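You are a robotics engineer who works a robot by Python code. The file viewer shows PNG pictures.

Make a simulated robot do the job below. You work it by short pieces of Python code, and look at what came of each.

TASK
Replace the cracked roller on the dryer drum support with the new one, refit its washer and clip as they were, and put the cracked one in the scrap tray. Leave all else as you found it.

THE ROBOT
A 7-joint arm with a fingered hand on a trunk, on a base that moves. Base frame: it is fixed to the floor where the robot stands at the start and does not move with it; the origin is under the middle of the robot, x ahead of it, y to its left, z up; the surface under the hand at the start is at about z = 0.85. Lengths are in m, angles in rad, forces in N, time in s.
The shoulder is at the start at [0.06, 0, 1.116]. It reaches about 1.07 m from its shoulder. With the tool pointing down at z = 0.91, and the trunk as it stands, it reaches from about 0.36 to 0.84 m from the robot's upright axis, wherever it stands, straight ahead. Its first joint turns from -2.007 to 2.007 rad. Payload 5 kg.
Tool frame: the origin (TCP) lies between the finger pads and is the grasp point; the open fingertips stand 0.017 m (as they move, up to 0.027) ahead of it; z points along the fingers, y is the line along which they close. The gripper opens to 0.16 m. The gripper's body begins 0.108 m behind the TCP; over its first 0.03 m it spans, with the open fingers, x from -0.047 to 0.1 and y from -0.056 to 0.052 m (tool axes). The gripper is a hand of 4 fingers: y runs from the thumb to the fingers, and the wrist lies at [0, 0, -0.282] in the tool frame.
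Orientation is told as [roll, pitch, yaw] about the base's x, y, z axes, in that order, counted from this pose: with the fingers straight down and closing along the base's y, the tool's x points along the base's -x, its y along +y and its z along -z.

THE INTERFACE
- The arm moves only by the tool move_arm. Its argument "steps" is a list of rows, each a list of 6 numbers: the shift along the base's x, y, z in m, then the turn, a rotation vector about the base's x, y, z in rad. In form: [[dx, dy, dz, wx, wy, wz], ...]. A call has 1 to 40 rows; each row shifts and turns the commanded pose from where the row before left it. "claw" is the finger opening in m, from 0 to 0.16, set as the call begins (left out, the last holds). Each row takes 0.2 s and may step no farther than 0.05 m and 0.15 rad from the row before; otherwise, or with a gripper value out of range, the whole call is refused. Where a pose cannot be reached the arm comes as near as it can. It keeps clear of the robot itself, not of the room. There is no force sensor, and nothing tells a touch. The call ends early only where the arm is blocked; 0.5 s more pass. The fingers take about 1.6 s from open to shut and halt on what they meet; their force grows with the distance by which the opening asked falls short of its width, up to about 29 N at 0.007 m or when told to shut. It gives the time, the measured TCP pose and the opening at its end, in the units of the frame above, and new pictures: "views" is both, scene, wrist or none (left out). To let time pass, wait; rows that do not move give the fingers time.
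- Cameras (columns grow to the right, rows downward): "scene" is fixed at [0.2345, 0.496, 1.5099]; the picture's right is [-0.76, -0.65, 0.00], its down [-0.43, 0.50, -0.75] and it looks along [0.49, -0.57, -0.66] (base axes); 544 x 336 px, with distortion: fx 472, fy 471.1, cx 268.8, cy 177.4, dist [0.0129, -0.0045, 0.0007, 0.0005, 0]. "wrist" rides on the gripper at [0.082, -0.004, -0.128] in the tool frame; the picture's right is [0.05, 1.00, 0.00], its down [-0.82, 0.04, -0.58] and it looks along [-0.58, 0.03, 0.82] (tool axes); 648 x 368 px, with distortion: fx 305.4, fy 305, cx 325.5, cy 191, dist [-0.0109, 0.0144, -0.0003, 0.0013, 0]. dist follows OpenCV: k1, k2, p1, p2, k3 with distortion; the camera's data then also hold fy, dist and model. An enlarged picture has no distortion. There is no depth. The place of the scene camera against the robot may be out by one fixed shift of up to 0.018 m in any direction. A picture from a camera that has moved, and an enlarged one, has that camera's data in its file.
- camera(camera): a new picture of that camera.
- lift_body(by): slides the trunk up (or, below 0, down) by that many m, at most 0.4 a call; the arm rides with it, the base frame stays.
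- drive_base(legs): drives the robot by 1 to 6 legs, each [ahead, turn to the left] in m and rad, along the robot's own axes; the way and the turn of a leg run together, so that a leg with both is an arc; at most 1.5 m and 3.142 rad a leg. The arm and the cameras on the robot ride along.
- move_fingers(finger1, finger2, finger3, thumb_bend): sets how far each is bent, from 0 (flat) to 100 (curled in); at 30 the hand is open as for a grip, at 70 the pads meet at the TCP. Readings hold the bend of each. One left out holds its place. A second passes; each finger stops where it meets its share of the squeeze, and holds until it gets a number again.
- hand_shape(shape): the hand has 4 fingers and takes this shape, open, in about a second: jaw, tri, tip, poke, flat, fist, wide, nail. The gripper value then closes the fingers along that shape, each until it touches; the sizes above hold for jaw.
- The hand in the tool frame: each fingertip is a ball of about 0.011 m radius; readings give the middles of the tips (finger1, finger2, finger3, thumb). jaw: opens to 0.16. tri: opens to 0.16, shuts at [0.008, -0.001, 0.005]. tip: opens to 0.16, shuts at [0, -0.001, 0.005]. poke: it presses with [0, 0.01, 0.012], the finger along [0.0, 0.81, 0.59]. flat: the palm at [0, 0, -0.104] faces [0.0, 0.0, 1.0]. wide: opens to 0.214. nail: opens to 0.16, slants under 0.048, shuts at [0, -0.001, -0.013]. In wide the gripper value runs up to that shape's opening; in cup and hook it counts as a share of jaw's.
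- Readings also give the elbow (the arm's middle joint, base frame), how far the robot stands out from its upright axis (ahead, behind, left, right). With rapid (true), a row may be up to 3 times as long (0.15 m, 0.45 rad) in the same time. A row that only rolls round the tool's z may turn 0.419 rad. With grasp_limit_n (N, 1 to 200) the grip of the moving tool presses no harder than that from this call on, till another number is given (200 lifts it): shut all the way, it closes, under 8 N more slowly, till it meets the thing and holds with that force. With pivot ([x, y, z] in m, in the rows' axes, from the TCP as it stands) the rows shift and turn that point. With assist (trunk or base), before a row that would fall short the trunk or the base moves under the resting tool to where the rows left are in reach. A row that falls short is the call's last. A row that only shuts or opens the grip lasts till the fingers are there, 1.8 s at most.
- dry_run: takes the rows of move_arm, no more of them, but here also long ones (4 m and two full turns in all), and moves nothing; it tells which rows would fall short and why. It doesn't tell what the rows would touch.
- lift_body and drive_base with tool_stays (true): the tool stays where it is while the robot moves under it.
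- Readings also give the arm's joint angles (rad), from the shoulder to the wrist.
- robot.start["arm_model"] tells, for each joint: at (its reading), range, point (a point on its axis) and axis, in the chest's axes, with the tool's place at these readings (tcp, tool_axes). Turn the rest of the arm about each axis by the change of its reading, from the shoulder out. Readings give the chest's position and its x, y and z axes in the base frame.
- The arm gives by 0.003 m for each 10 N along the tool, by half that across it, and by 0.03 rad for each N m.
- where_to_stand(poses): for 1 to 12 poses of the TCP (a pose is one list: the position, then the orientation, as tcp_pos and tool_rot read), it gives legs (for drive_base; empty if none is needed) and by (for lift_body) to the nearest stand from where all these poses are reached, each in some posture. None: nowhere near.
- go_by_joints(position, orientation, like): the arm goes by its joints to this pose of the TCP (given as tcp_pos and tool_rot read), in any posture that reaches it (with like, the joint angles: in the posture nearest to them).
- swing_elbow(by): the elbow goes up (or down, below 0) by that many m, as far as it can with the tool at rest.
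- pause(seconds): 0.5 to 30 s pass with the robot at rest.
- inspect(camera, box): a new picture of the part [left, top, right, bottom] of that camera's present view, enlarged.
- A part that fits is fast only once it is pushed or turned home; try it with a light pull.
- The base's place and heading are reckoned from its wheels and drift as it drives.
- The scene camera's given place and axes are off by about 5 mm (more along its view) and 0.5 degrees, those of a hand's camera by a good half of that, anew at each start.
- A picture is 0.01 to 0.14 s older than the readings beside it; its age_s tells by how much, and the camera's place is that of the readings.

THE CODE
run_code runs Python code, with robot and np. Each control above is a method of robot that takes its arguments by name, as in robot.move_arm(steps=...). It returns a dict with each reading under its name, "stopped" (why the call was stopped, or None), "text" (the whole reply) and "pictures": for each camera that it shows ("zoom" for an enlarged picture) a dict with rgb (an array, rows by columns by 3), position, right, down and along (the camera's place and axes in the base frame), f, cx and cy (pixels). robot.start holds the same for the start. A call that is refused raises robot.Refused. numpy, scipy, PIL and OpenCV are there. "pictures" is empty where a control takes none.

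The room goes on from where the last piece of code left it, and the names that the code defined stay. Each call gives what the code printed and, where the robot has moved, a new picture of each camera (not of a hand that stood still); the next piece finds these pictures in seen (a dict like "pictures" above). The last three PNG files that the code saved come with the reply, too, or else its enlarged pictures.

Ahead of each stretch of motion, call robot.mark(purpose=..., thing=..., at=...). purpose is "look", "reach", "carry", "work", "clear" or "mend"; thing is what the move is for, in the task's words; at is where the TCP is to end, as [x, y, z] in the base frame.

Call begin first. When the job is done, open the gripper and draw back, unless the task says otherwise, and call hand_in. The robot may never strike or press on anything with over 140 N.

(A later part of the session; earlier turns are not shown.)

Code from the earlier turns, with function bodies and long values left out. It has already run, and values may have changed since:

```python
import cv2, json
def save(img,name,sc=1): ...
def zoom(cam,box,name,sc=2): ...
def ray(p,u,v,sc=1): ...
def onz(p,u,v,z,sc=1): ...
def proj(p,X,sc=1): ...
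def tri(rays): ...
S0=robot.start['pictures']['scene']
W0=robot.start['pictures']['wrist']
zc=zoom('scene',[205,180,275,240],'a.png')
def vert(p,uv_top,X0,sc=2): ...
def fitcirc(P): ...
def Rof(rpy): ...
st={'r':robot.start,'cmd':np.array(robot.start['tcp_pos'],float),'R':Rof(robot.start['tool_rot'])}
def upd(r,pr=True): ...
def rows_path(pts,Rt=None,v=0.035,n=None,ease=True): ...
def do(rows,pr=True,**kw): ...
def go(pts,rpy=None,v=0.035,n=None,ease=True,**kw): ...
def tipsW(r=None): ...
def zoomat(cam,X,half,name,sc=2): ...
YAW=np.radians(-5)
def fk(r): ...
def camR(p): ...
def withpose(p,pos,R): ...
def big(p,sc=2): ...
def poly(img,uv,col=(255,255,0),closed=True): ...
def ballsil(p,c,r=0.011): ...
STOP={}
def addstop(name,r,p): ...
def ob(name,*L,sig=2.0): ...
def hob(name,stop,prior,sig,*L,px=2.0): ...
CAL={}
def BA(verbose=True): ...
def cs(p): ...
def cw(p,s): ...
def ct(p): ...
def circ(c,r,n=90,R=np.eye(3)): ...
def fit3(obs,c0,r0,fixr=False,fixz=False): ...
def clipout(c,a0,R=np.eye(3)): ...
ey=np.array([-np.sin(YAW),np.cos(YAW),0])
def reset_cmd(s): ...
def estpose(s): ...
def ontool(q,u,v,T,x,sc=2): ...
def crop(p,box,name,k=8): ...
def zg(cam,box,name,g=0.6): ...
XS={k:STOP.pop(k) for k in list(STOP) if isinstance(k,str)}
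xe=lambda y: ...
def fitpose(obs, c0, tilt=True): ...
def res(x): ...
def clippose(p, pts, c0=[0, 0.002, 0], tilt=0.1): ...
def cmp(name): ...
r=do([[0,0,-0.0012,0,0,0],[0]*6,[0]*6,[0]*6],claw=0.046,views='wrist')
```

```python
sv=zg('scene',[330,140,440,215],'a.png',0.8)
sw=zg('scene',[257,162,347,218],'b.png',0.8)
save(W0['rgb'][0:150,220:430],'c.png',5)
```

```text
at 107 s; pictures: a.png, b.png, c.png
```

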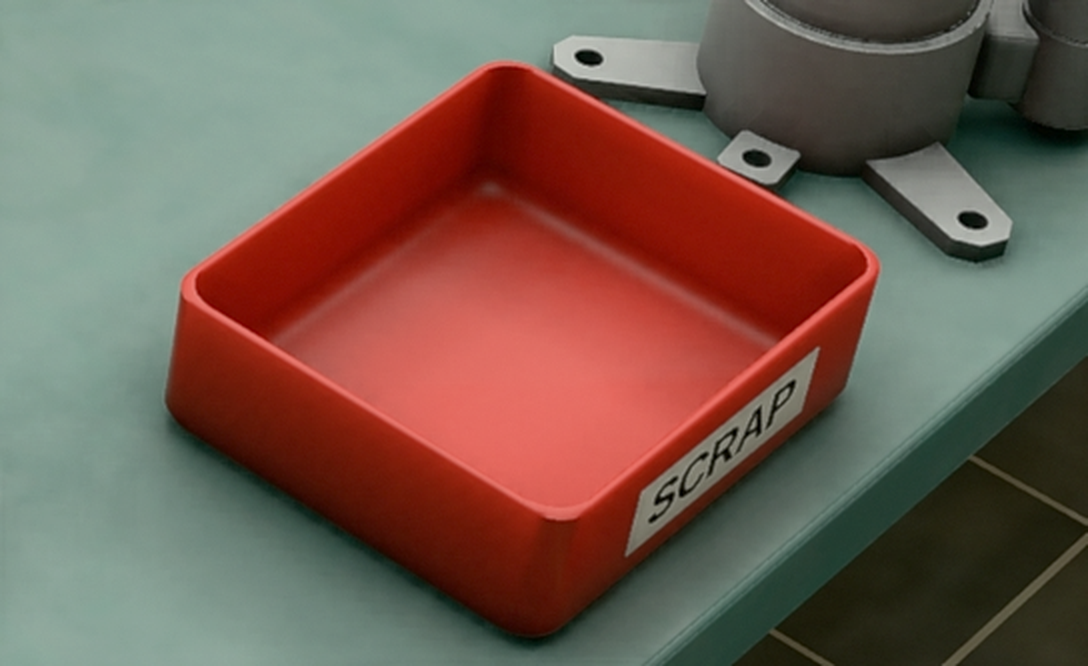

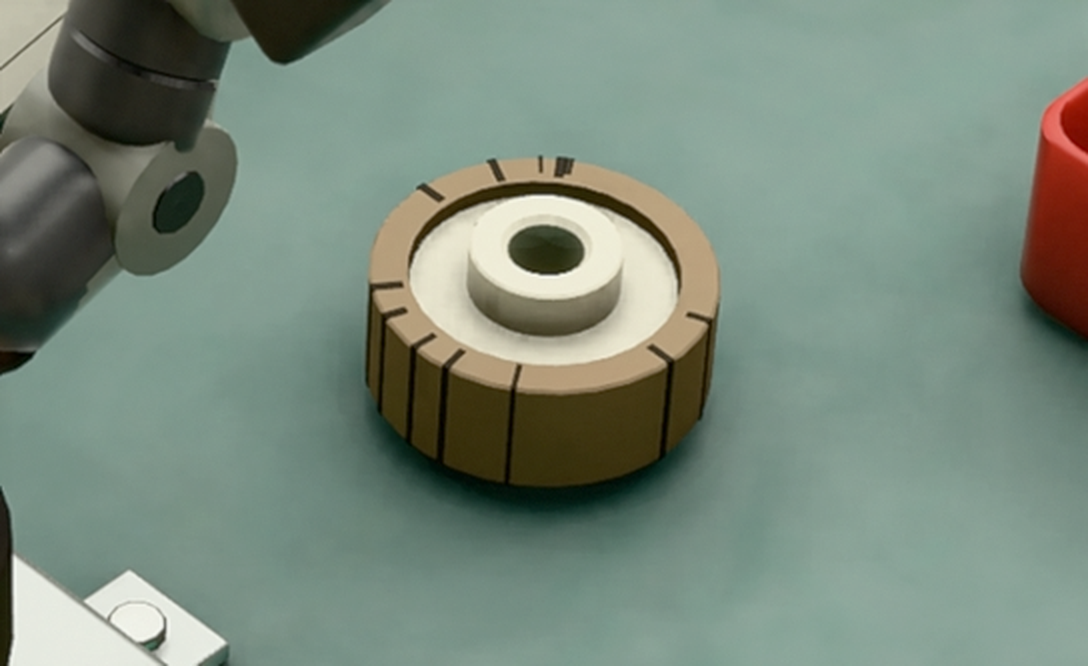

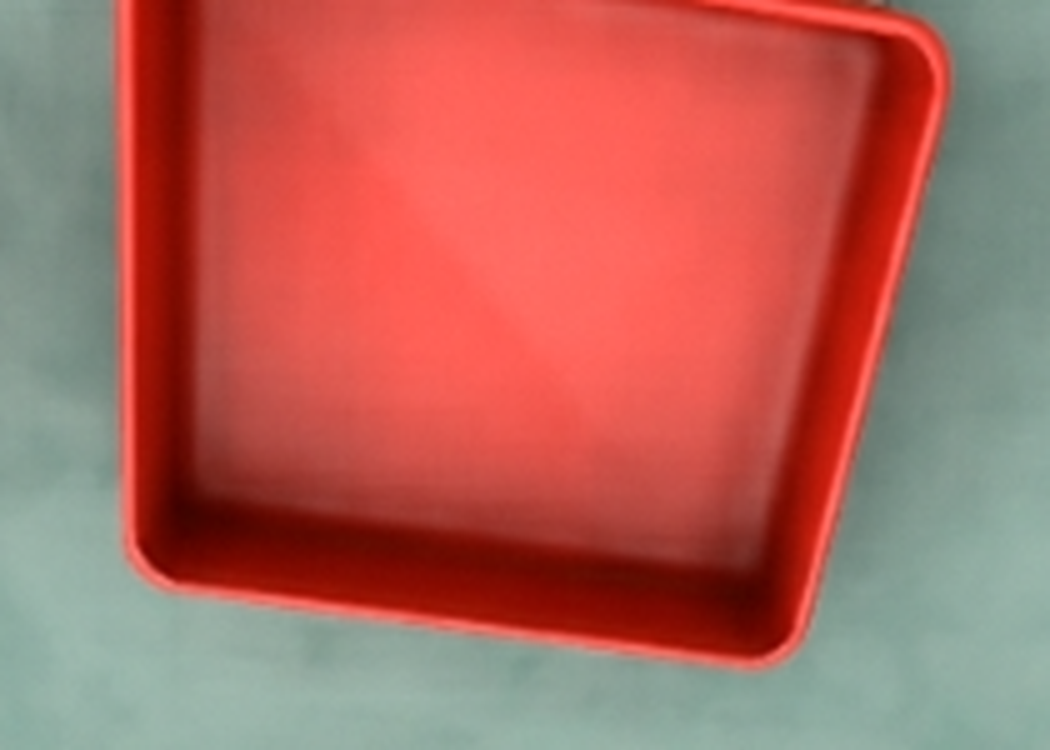

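```python
qw0=cw(W0,0); qs=cs(sv)
def w5(u,v): return (220+(u+.5)/5-.5,(v+.5)/5-.5)
sides={'left':([(230,314),(380,413),(520,498)],[(933,100),(870,355),(800,615)]),
       'right':([(545,80),(700,163),(850,241)],[(137,50),(138,300),(139,520)]),
       'far':([(210,262),(340,171),(470,81)],[(200,580),(470,618),(740,655)]),
       'near':([(590,497),(720,392),(860,277)],[(720,5),(880,28)])}
a=np.radians(-5.5);ux=np.array([np.cos(a),np.sin(a),0]);uy=np.array([-np.sin(a),np.cos(a),0])
for z in (0.887,0.890,0.893):
    print(z)
    for k,(ps,pw) in sides.items():
        u=uy if k in('left','right') else ux
        print('  ',k,np.array([onz(qs,*p,z,2)@u for p in ps]),np.array([onz(qw0,*w5(*p),z)@u for p in pw]))
oc,_,_=fit3([(cs(sw),[(370,275),(385,320),(445,370),(520,391),(600,388),(668,362),(712,318),(718,270),(690,215),(620,170),(540,157),(420,186)])],[0.64,-0.075,0.879],0.0295,fixz=True);print(oc,_)
```

```text
0.887
   left [-0.0968 -0.0949 -0.0951] [-0.0919 -0.091  -0.091 ]
   right [-0.2209 -0.2214 -0.2225] [-0.2177 -0.2174 -0.2171]
   far [0.6083 0.6086 0.6086] [0.6067 0.6065 0.6061]
   near [0.5018 0.5021 0.5028] [0.5008 0.5001]
0.89
   left [-0.0938 -0.0919 -0.0921] [-0.0927 -0.0917 -0.0917]
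   right [-0.2173 -0.2178 -0.2189] [-0.2171 -0.2168 -0.2164]
   far [0.6063 0.6065 0.6066] [0.6054 0.6053 0.6049]
   near [0.5003 0.5006 0.5013] [0.5007 0.5   ]
0.893
   left [-0.0908 -0.0889 -0.0891] [-0.0934 -0.0925 -0.0924]
   right [-0.2137 -0.2142 -0.2153] [-0.2165 -0.2162 -0.2158]
   far [0.6042 0.6045 0.6046] [0.6041 0.604  0.6036]
   near [0.4988 0.4991 0.4998] [0.5006 0.4999]
[ 0.6407 -0.0748  0.879 ] [-0.37  0.08  0.39  0.16 -0.14 -0.24  0.08 -0.19  0.01  0.39 -0.07 -0.1 ]
at 107 s; pictures: none, as the robot has not moved
```

```python
GO=np.array([0.6405,-0.075,0])+0.001*ey
c0=st['cmd'].copy()
r=go([c0+[0,0,0.055],GO+[0.002,0.01,0.98],GO+[0,0,0.965]],[0,0,YAW],v=0.035)
robot.mark(purpose='reach',thing='cracked roller',at=(GO+[0,0,0.879]).tolist())
upd(robot.hand_shape(shape='jaw'))
r=go(GO+[0,0,0.879],v=0.017,claw=0.078,grasp_limit_n=12,views='wrist')
print(fk(r))
wv=zg('wrist',[170,90,470,260],'a.png',0.8)
```

```text
t 109.1 tcp [0.6407, -0.0733, 0.9644] rot [0.007, -0.003, -0.083] w 0.0483 stop None cmd [ 0.6406 -0.074   0.965 ]
  tips [[0.0295, 0.1222, -0.0138], [-0.0001, 0.0339, -0.0118], [-0.0301, 0.1256, -0.015], [-0.0003, -0.036, -0.0138]] bend [2.0, 63.0, 1.0, 46.0]
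t 110.0 tcp [0.6409, -0.0732, 0.9642] rot [0.006, -0.002, -0.085] w 0.1591 stop None cmd [ 0.6406 -0.074   0.965 ]
  tips [[0.0299, 0.0918, 0.0062], [0.0009, 0.0887, 0.006], [-0.0301, 0.0919, 0.0057], [-0.0003, -0.0876, 0.0062]] bend [30.0, 31.0, 29.0, 31.0]
t 111.9 tcp [0.641, -0.0733, 0.8781] rot [0.001, -0.002, -0.085] w 0.0808 stop None cmd [ 0.6406 -0.074   0.879 ]
  tips [[0.0298, 0.049, 0.0062], [0.0004, 0.0492, 0.007], [-0.0294, 0.0492, 0.0061], [-0.0003, -0.0551, 0.0045]] bend [51.0, 51.0, 51.0, 49.0]
(array([ 0.6412, -0.0725,  0.8793]), array([-0.0011, -0.0014, -0.0846]))
at 112 s; pictures: scene, wrist, a.png
```

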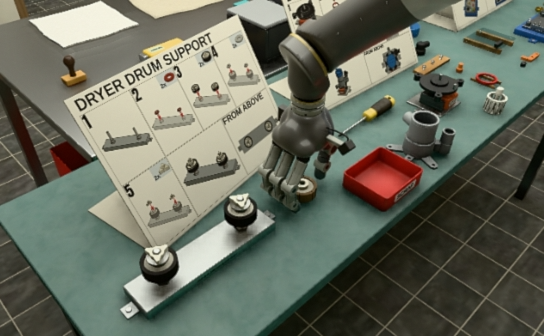

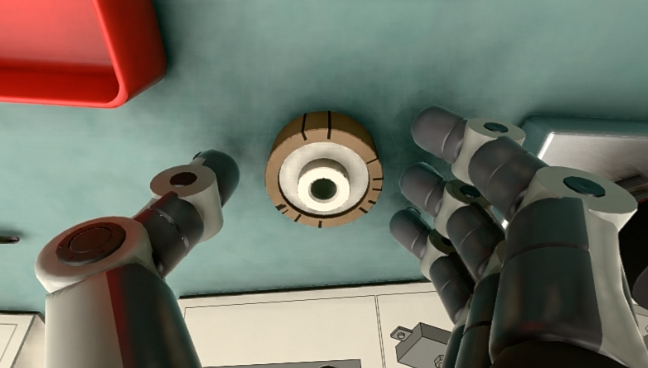

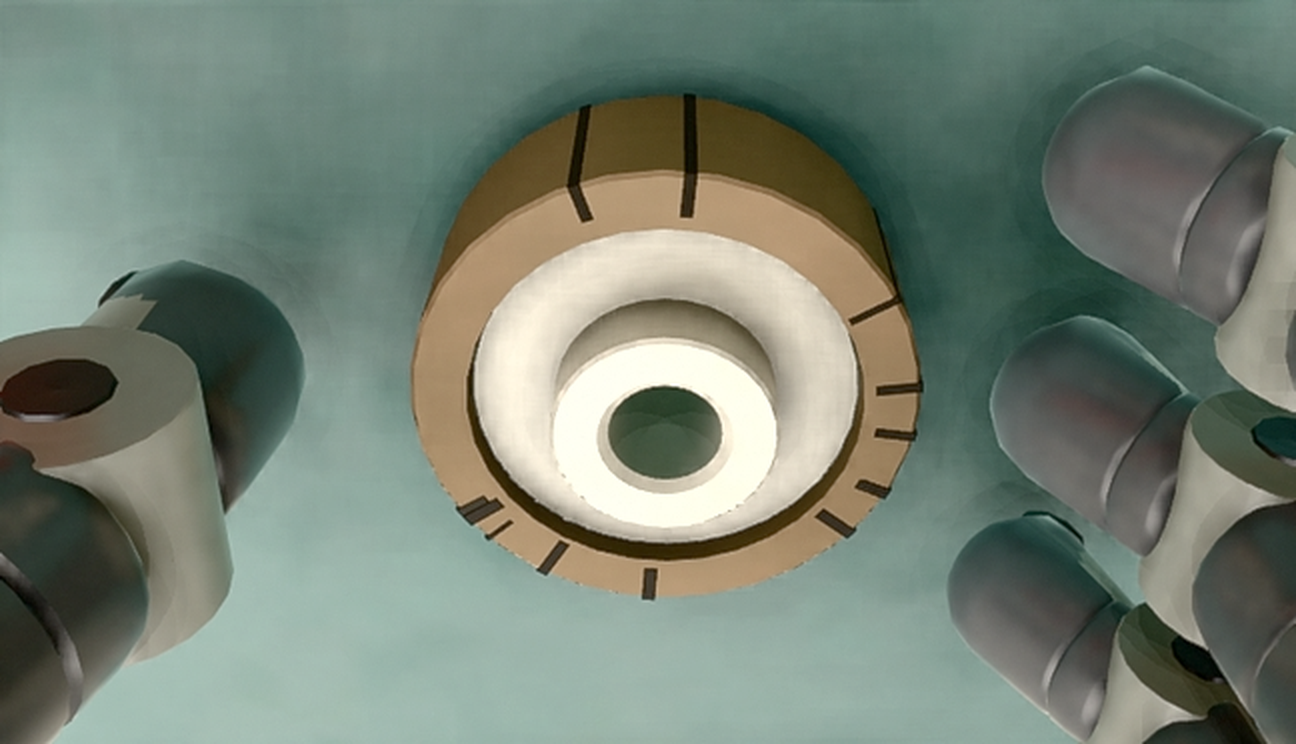

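```python
r=do([[0]*6,[0]*6,[0]*6],claw=0.0,grasp_limit_n=10)
assert 0.035<r['gripper_width']<0.06
GT=np.array([0.5356,-0.2068,0])-0.002*ey
robot.mark(purpose='carry',thing='cracked roller',at=(GT+[0,0,0.887]).tolist())
r=go([GO+[0,0,0.955],GT+[0,0,0.955],GT+[0,0,0.897]],v=0.03,views='wrist')
ww=zg('wrist',[130,60,520,290],'a.png',0.8)
sx=zg('scene',[325,130,445,215],'b.png',0.8)
```

```text
t 114.0 tcp [0.6413, -0.073, 0.8779] rot [0.001, -0.002, -0.085] w 0.0469 stop None cmd [ 0.6406 -0.074   0.879 ]
  tips [[0.0295, 0.0246, 0.0068], [-0.0007, 0.0364, 0.007], [-0.0299, 0.0233, 0.0053], [-0.0001, -0.0424, 0.0037]] bend [63.0, 57.0, 64.0, 55.0]
t 116.9 tcp [0.5371, -0.2103, 0.8978] rot [0.001, 0.0, -0.085] w 0.0442 stop None cmd [ 0.5354 -0.2088  0.897 ]
  tips [[0.0302, 0.022, 0.0066], [0.0001, 0.0357, 0.006], [-0.0299, 0.0203, 0.0062], [0.0007, -0.0422, 0.0035]] bend [64.0, 58.0, 66.0, 55.0]
at 117 s; pictures: scene, wrist, a.png, b.png
```

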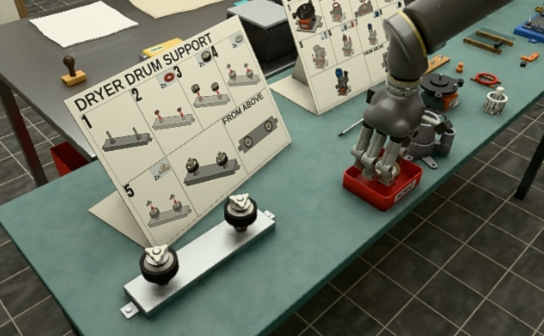

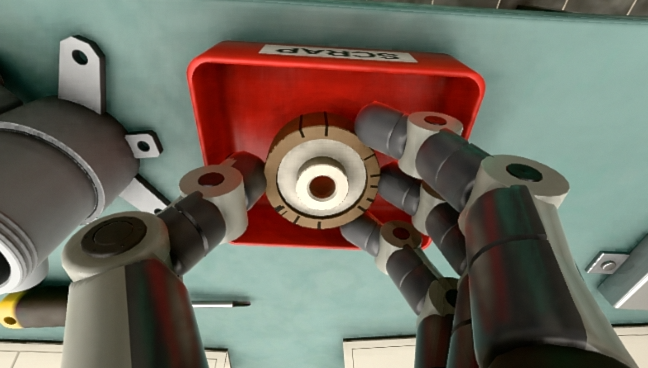

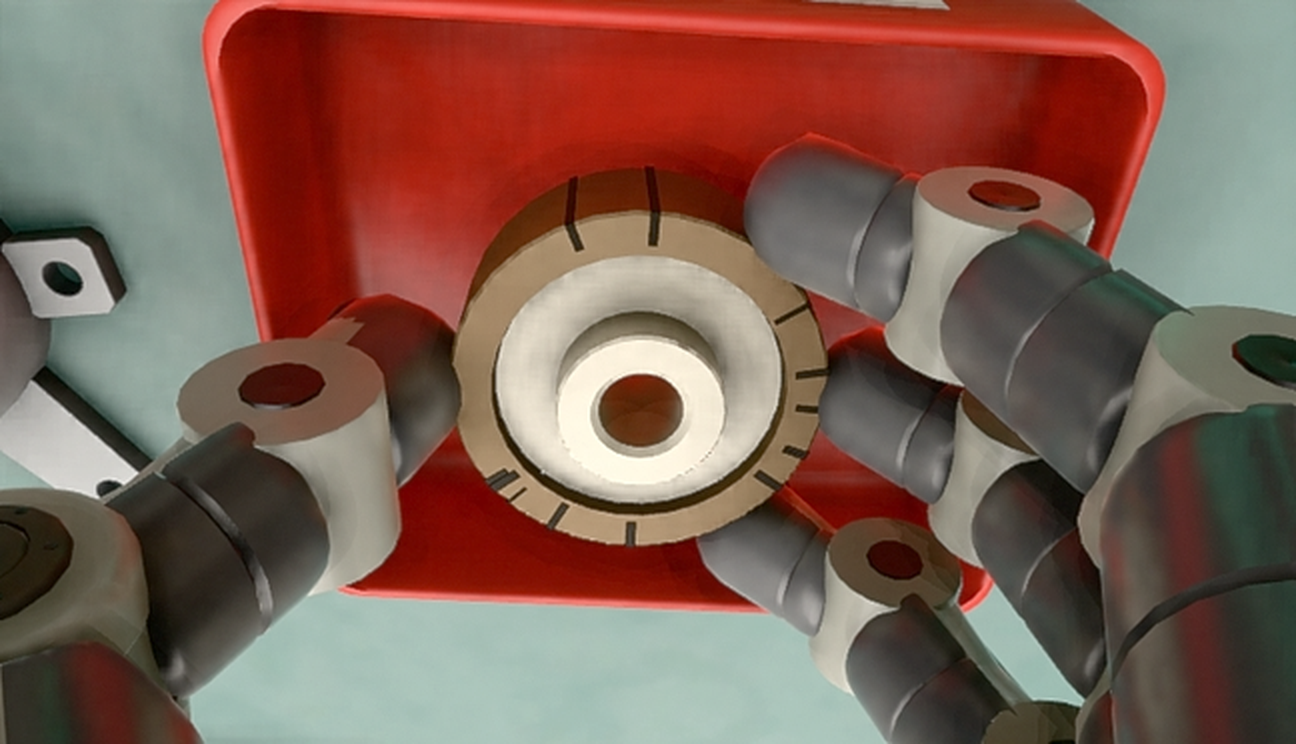

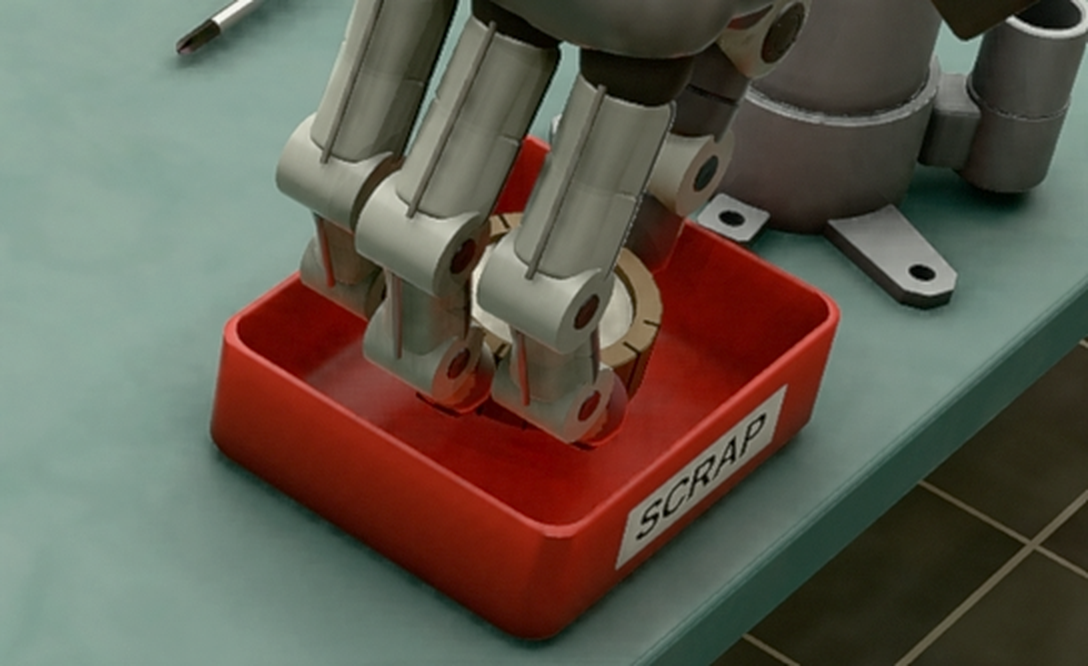

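```python
zr=0.8975-0.8905
yl=onz(ct(ww),243,200,zr,2)[1]; yr=onz(ct(ww),1113,215,zr,2)[1]; print('walls in tool y',yl,yr)
dy=float(np.clip((yl+yr)/2-0.001,-0.003,0.003))
r=go(st['cmd']+dy*ey+[0,0,-0.0115],n=3)
robot.mark(purpose='clear',thing='cracked roller',at=[0.53,-0.19,1.03])
r=do([[0]*6,[0]*6],claw=0.064,views='wrist')
wx=zg('wrist',[130,60,520,290],'a.png',0.8)
sy=zg('scene',[325,130,445,215],'b.png',0.8)
```

```text
walls in tool y -0.06097360242812103 0.06449892680699018
t 117.7 tcp [0.5376, -0.2073, 0.8846] rot [0.001, 0.0, -0.087] w 0.0445 stop None cmd [ 0.5355 -0.208   0.8855]
  tips [[0.0308, 0.0214, 0.0065], [-0.0009, 0.034, 0.006], [-0.0299, 0.0203, 0.0062], [0.0007, -0.0422, 0.0035]] bend [65.0, 58.0, 65.0, 55.0]
t 119.4 tcp [0.5367, -0.2069, 0.8872] rot [0.006, -0.004, -0.087] w 0.0669 stop None cmd [ 0.5355 -0.208   0.8855]
  tips [[0.0303, 0.0421, 0.0061], [-0.0003, 0.0434, 0.0069], [-0.0299, 0.0413, 0.0058], [-0.0004, -0.0478, 0.0042]] bend [54.0, 54.0, 54.0, 52.0]
at 119 s; pictures: scene, wrist, a.png, b.png
```

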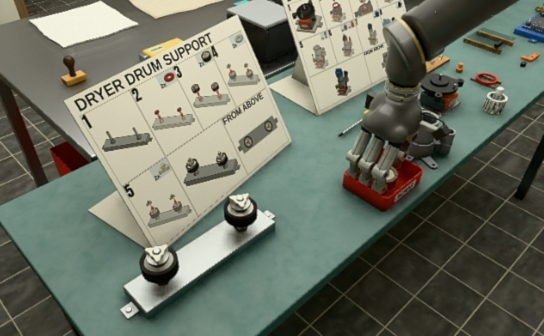

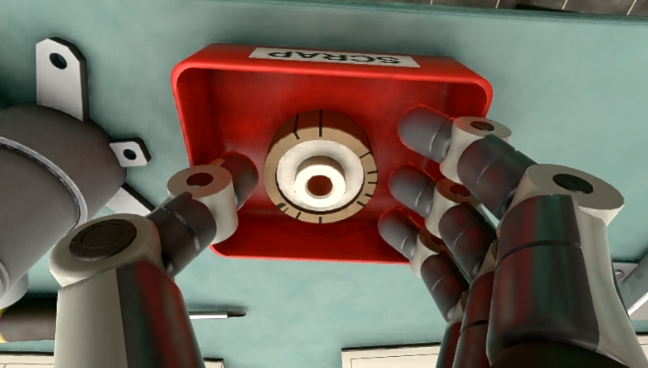

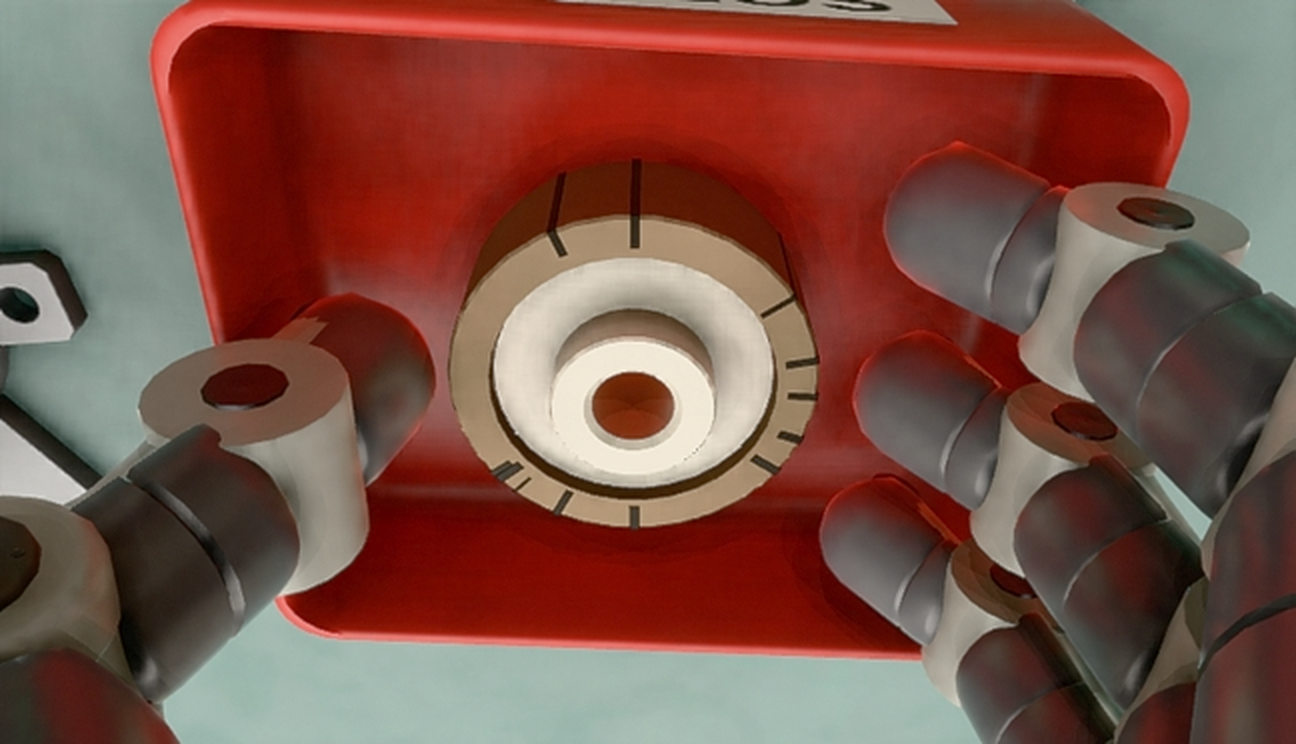

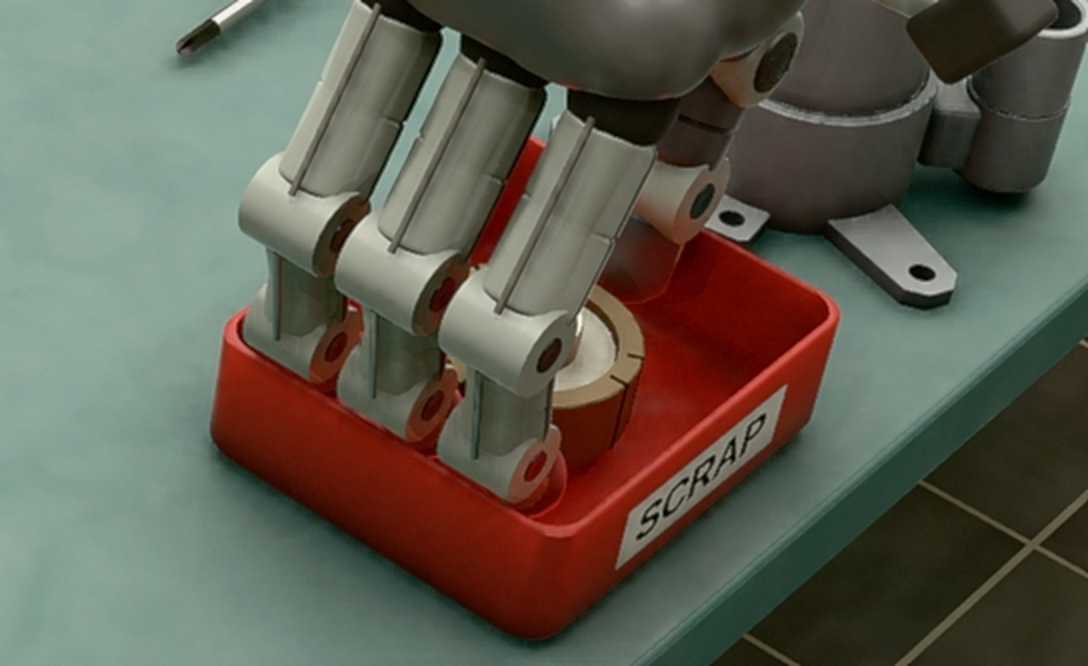

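```python
r=do([[0,0,z,0,0,0] for z in (0.006,0.012,0.018,0.022)])
r=go([st['cmd']+[0,0.005,0.05],[0.535,-0.17,1.05]],v=0.025,claw=0.16,grasp_limit_n=200,views='both')
f1=zg('scene',[110,175,290,325],'a.png',0.9)
f2=cmp('b.png')
S1=robot.camera(camera='scene')['pictures']['scene']
save(np.vstack([S0['rgb'],S1['rgb']]),'c.png',2)
```

```text
t 120.7 tcp [0.5374, -0.2099, 0.9446] rot [0.0, -0.003, -0.084] w 0.0644 stop None cmd [ 0.5355 -0.208   0.9435]
  tips [[0.0303, 0.0421, 0.0061], [-0.0007, 0.0433, 0.0071], [-0.0299, 0.0413, 0.0058], [0.0, -0.0455, 0.0037]] bend [54.0, 54.0, 54.0, 54.0]
t 122.6 tcp [0.5366, -0.1698, 1.0496] rot [0.0, -0.001, -0.084] w 0.1598 stop None cmd [ 0.535 -0.17   1.05 ]
  tips [[0.0299, 0.0914, 0.006], [-0.0005, 0.0913, 0.0057], [-0.0296, 0.0894, 0.0055], [0.0004, -0.0931, 0.0042]] bend [30.0, 30.0, 30.0, 26.0]
at 123 s; pictures: scene, wrist, a.png, b.png, c.png
```

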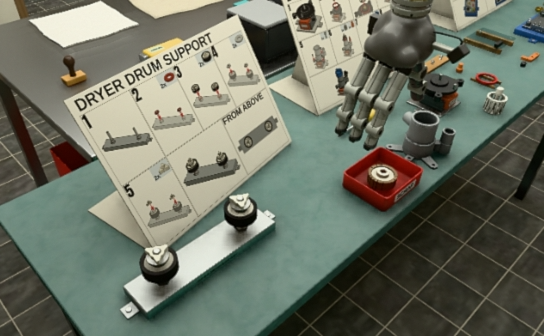

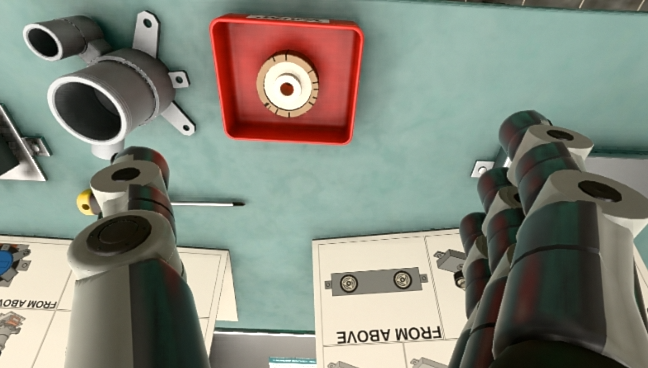

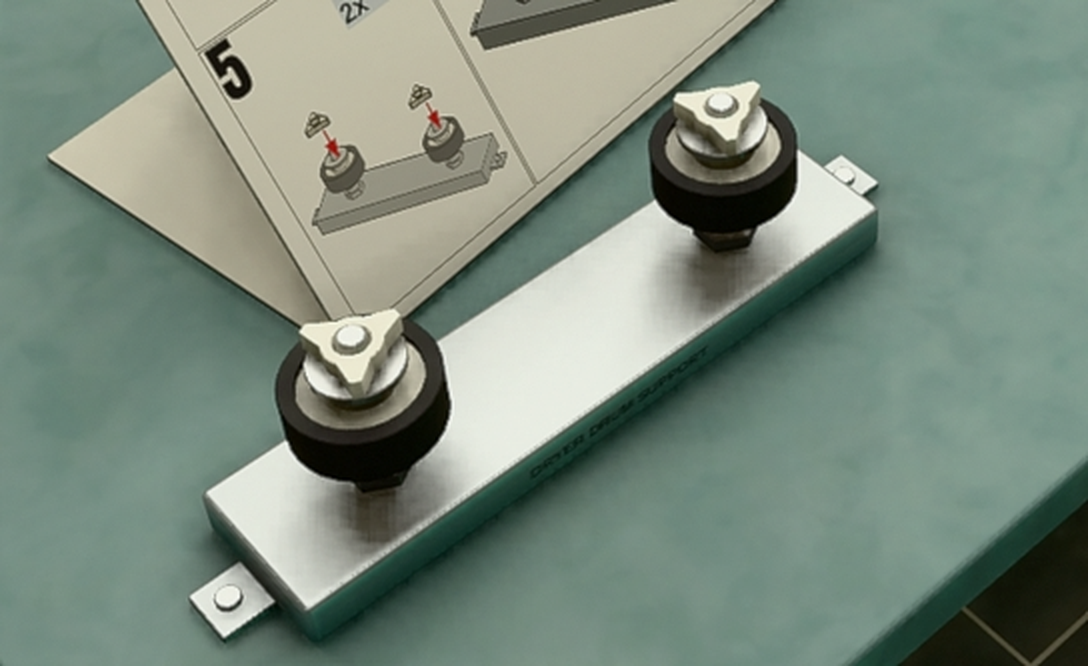

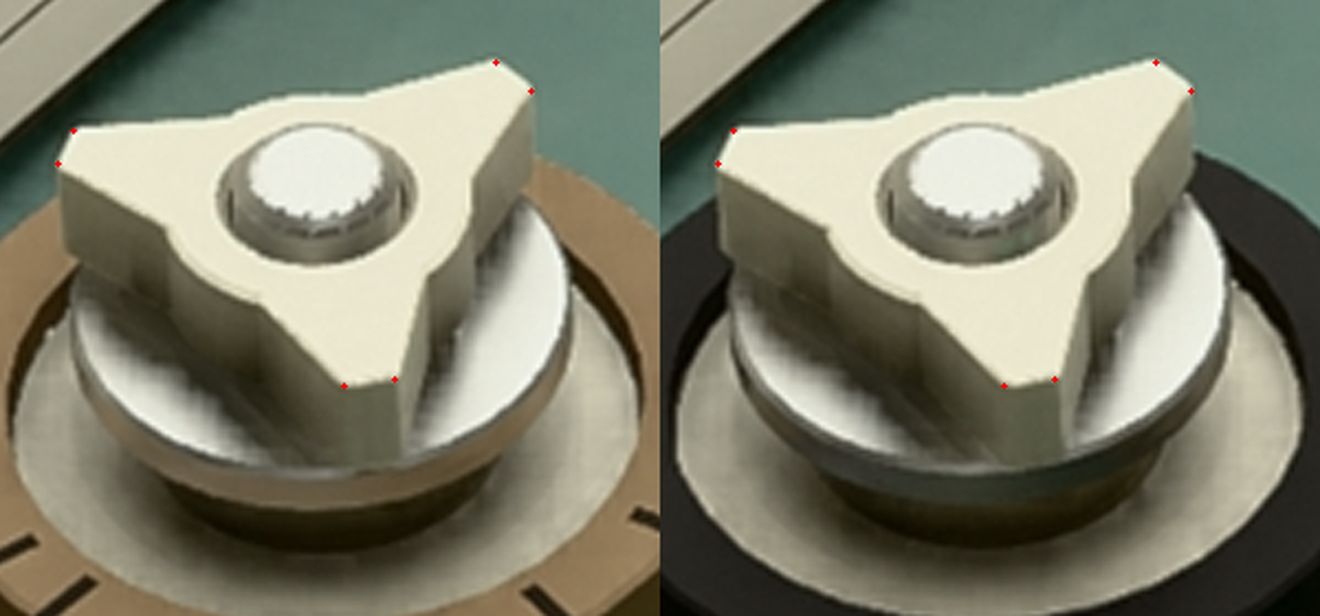

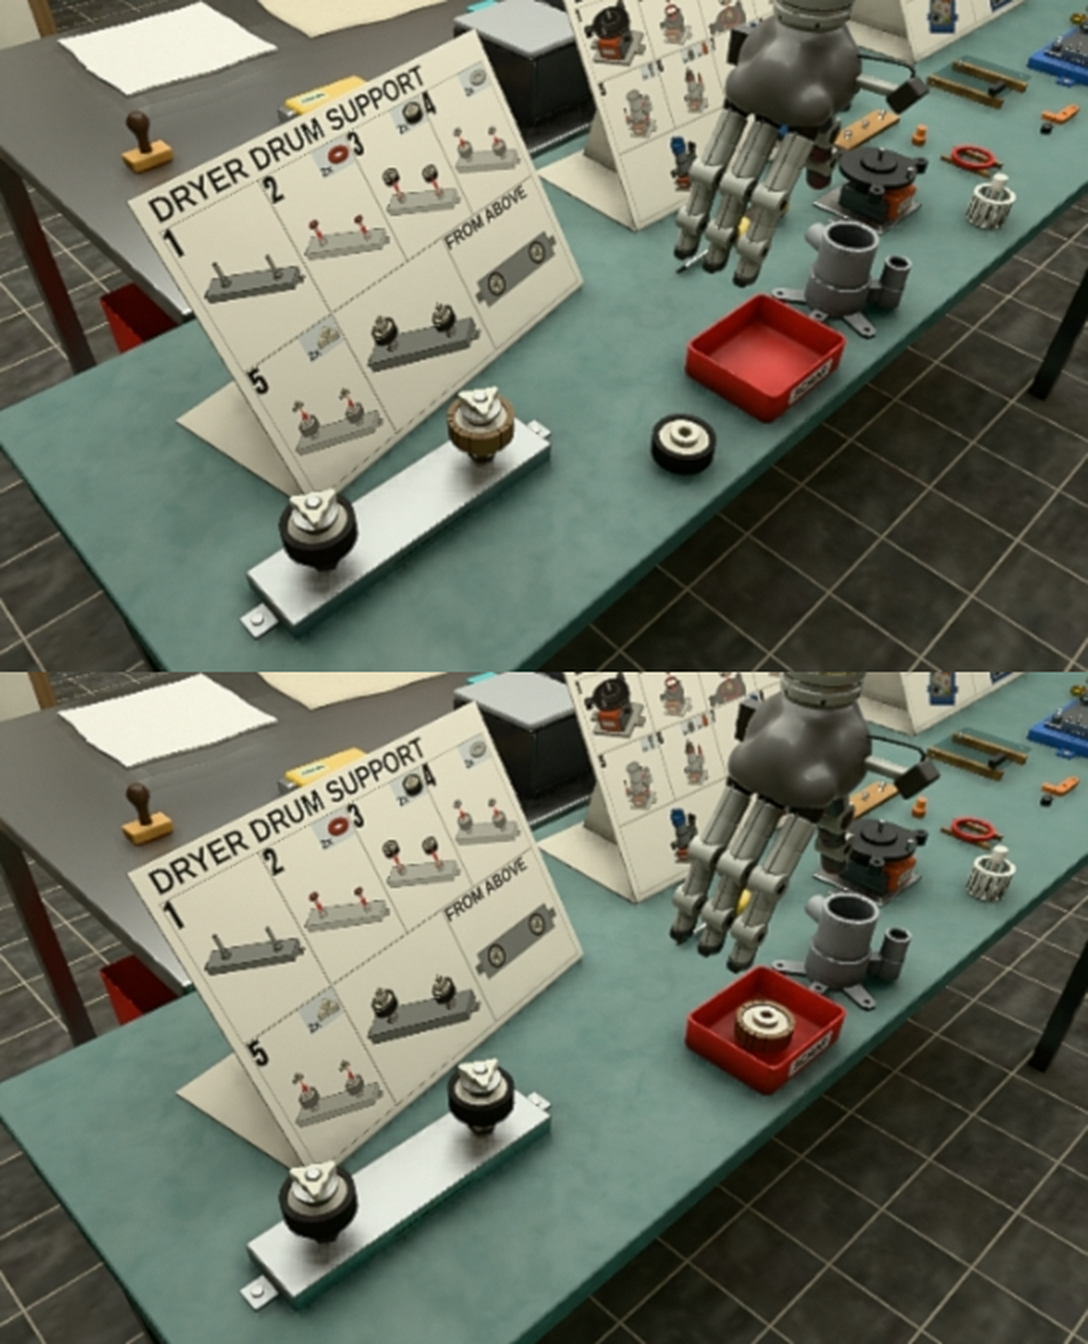

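Request:
hand_in()

```text
Handed in.
```

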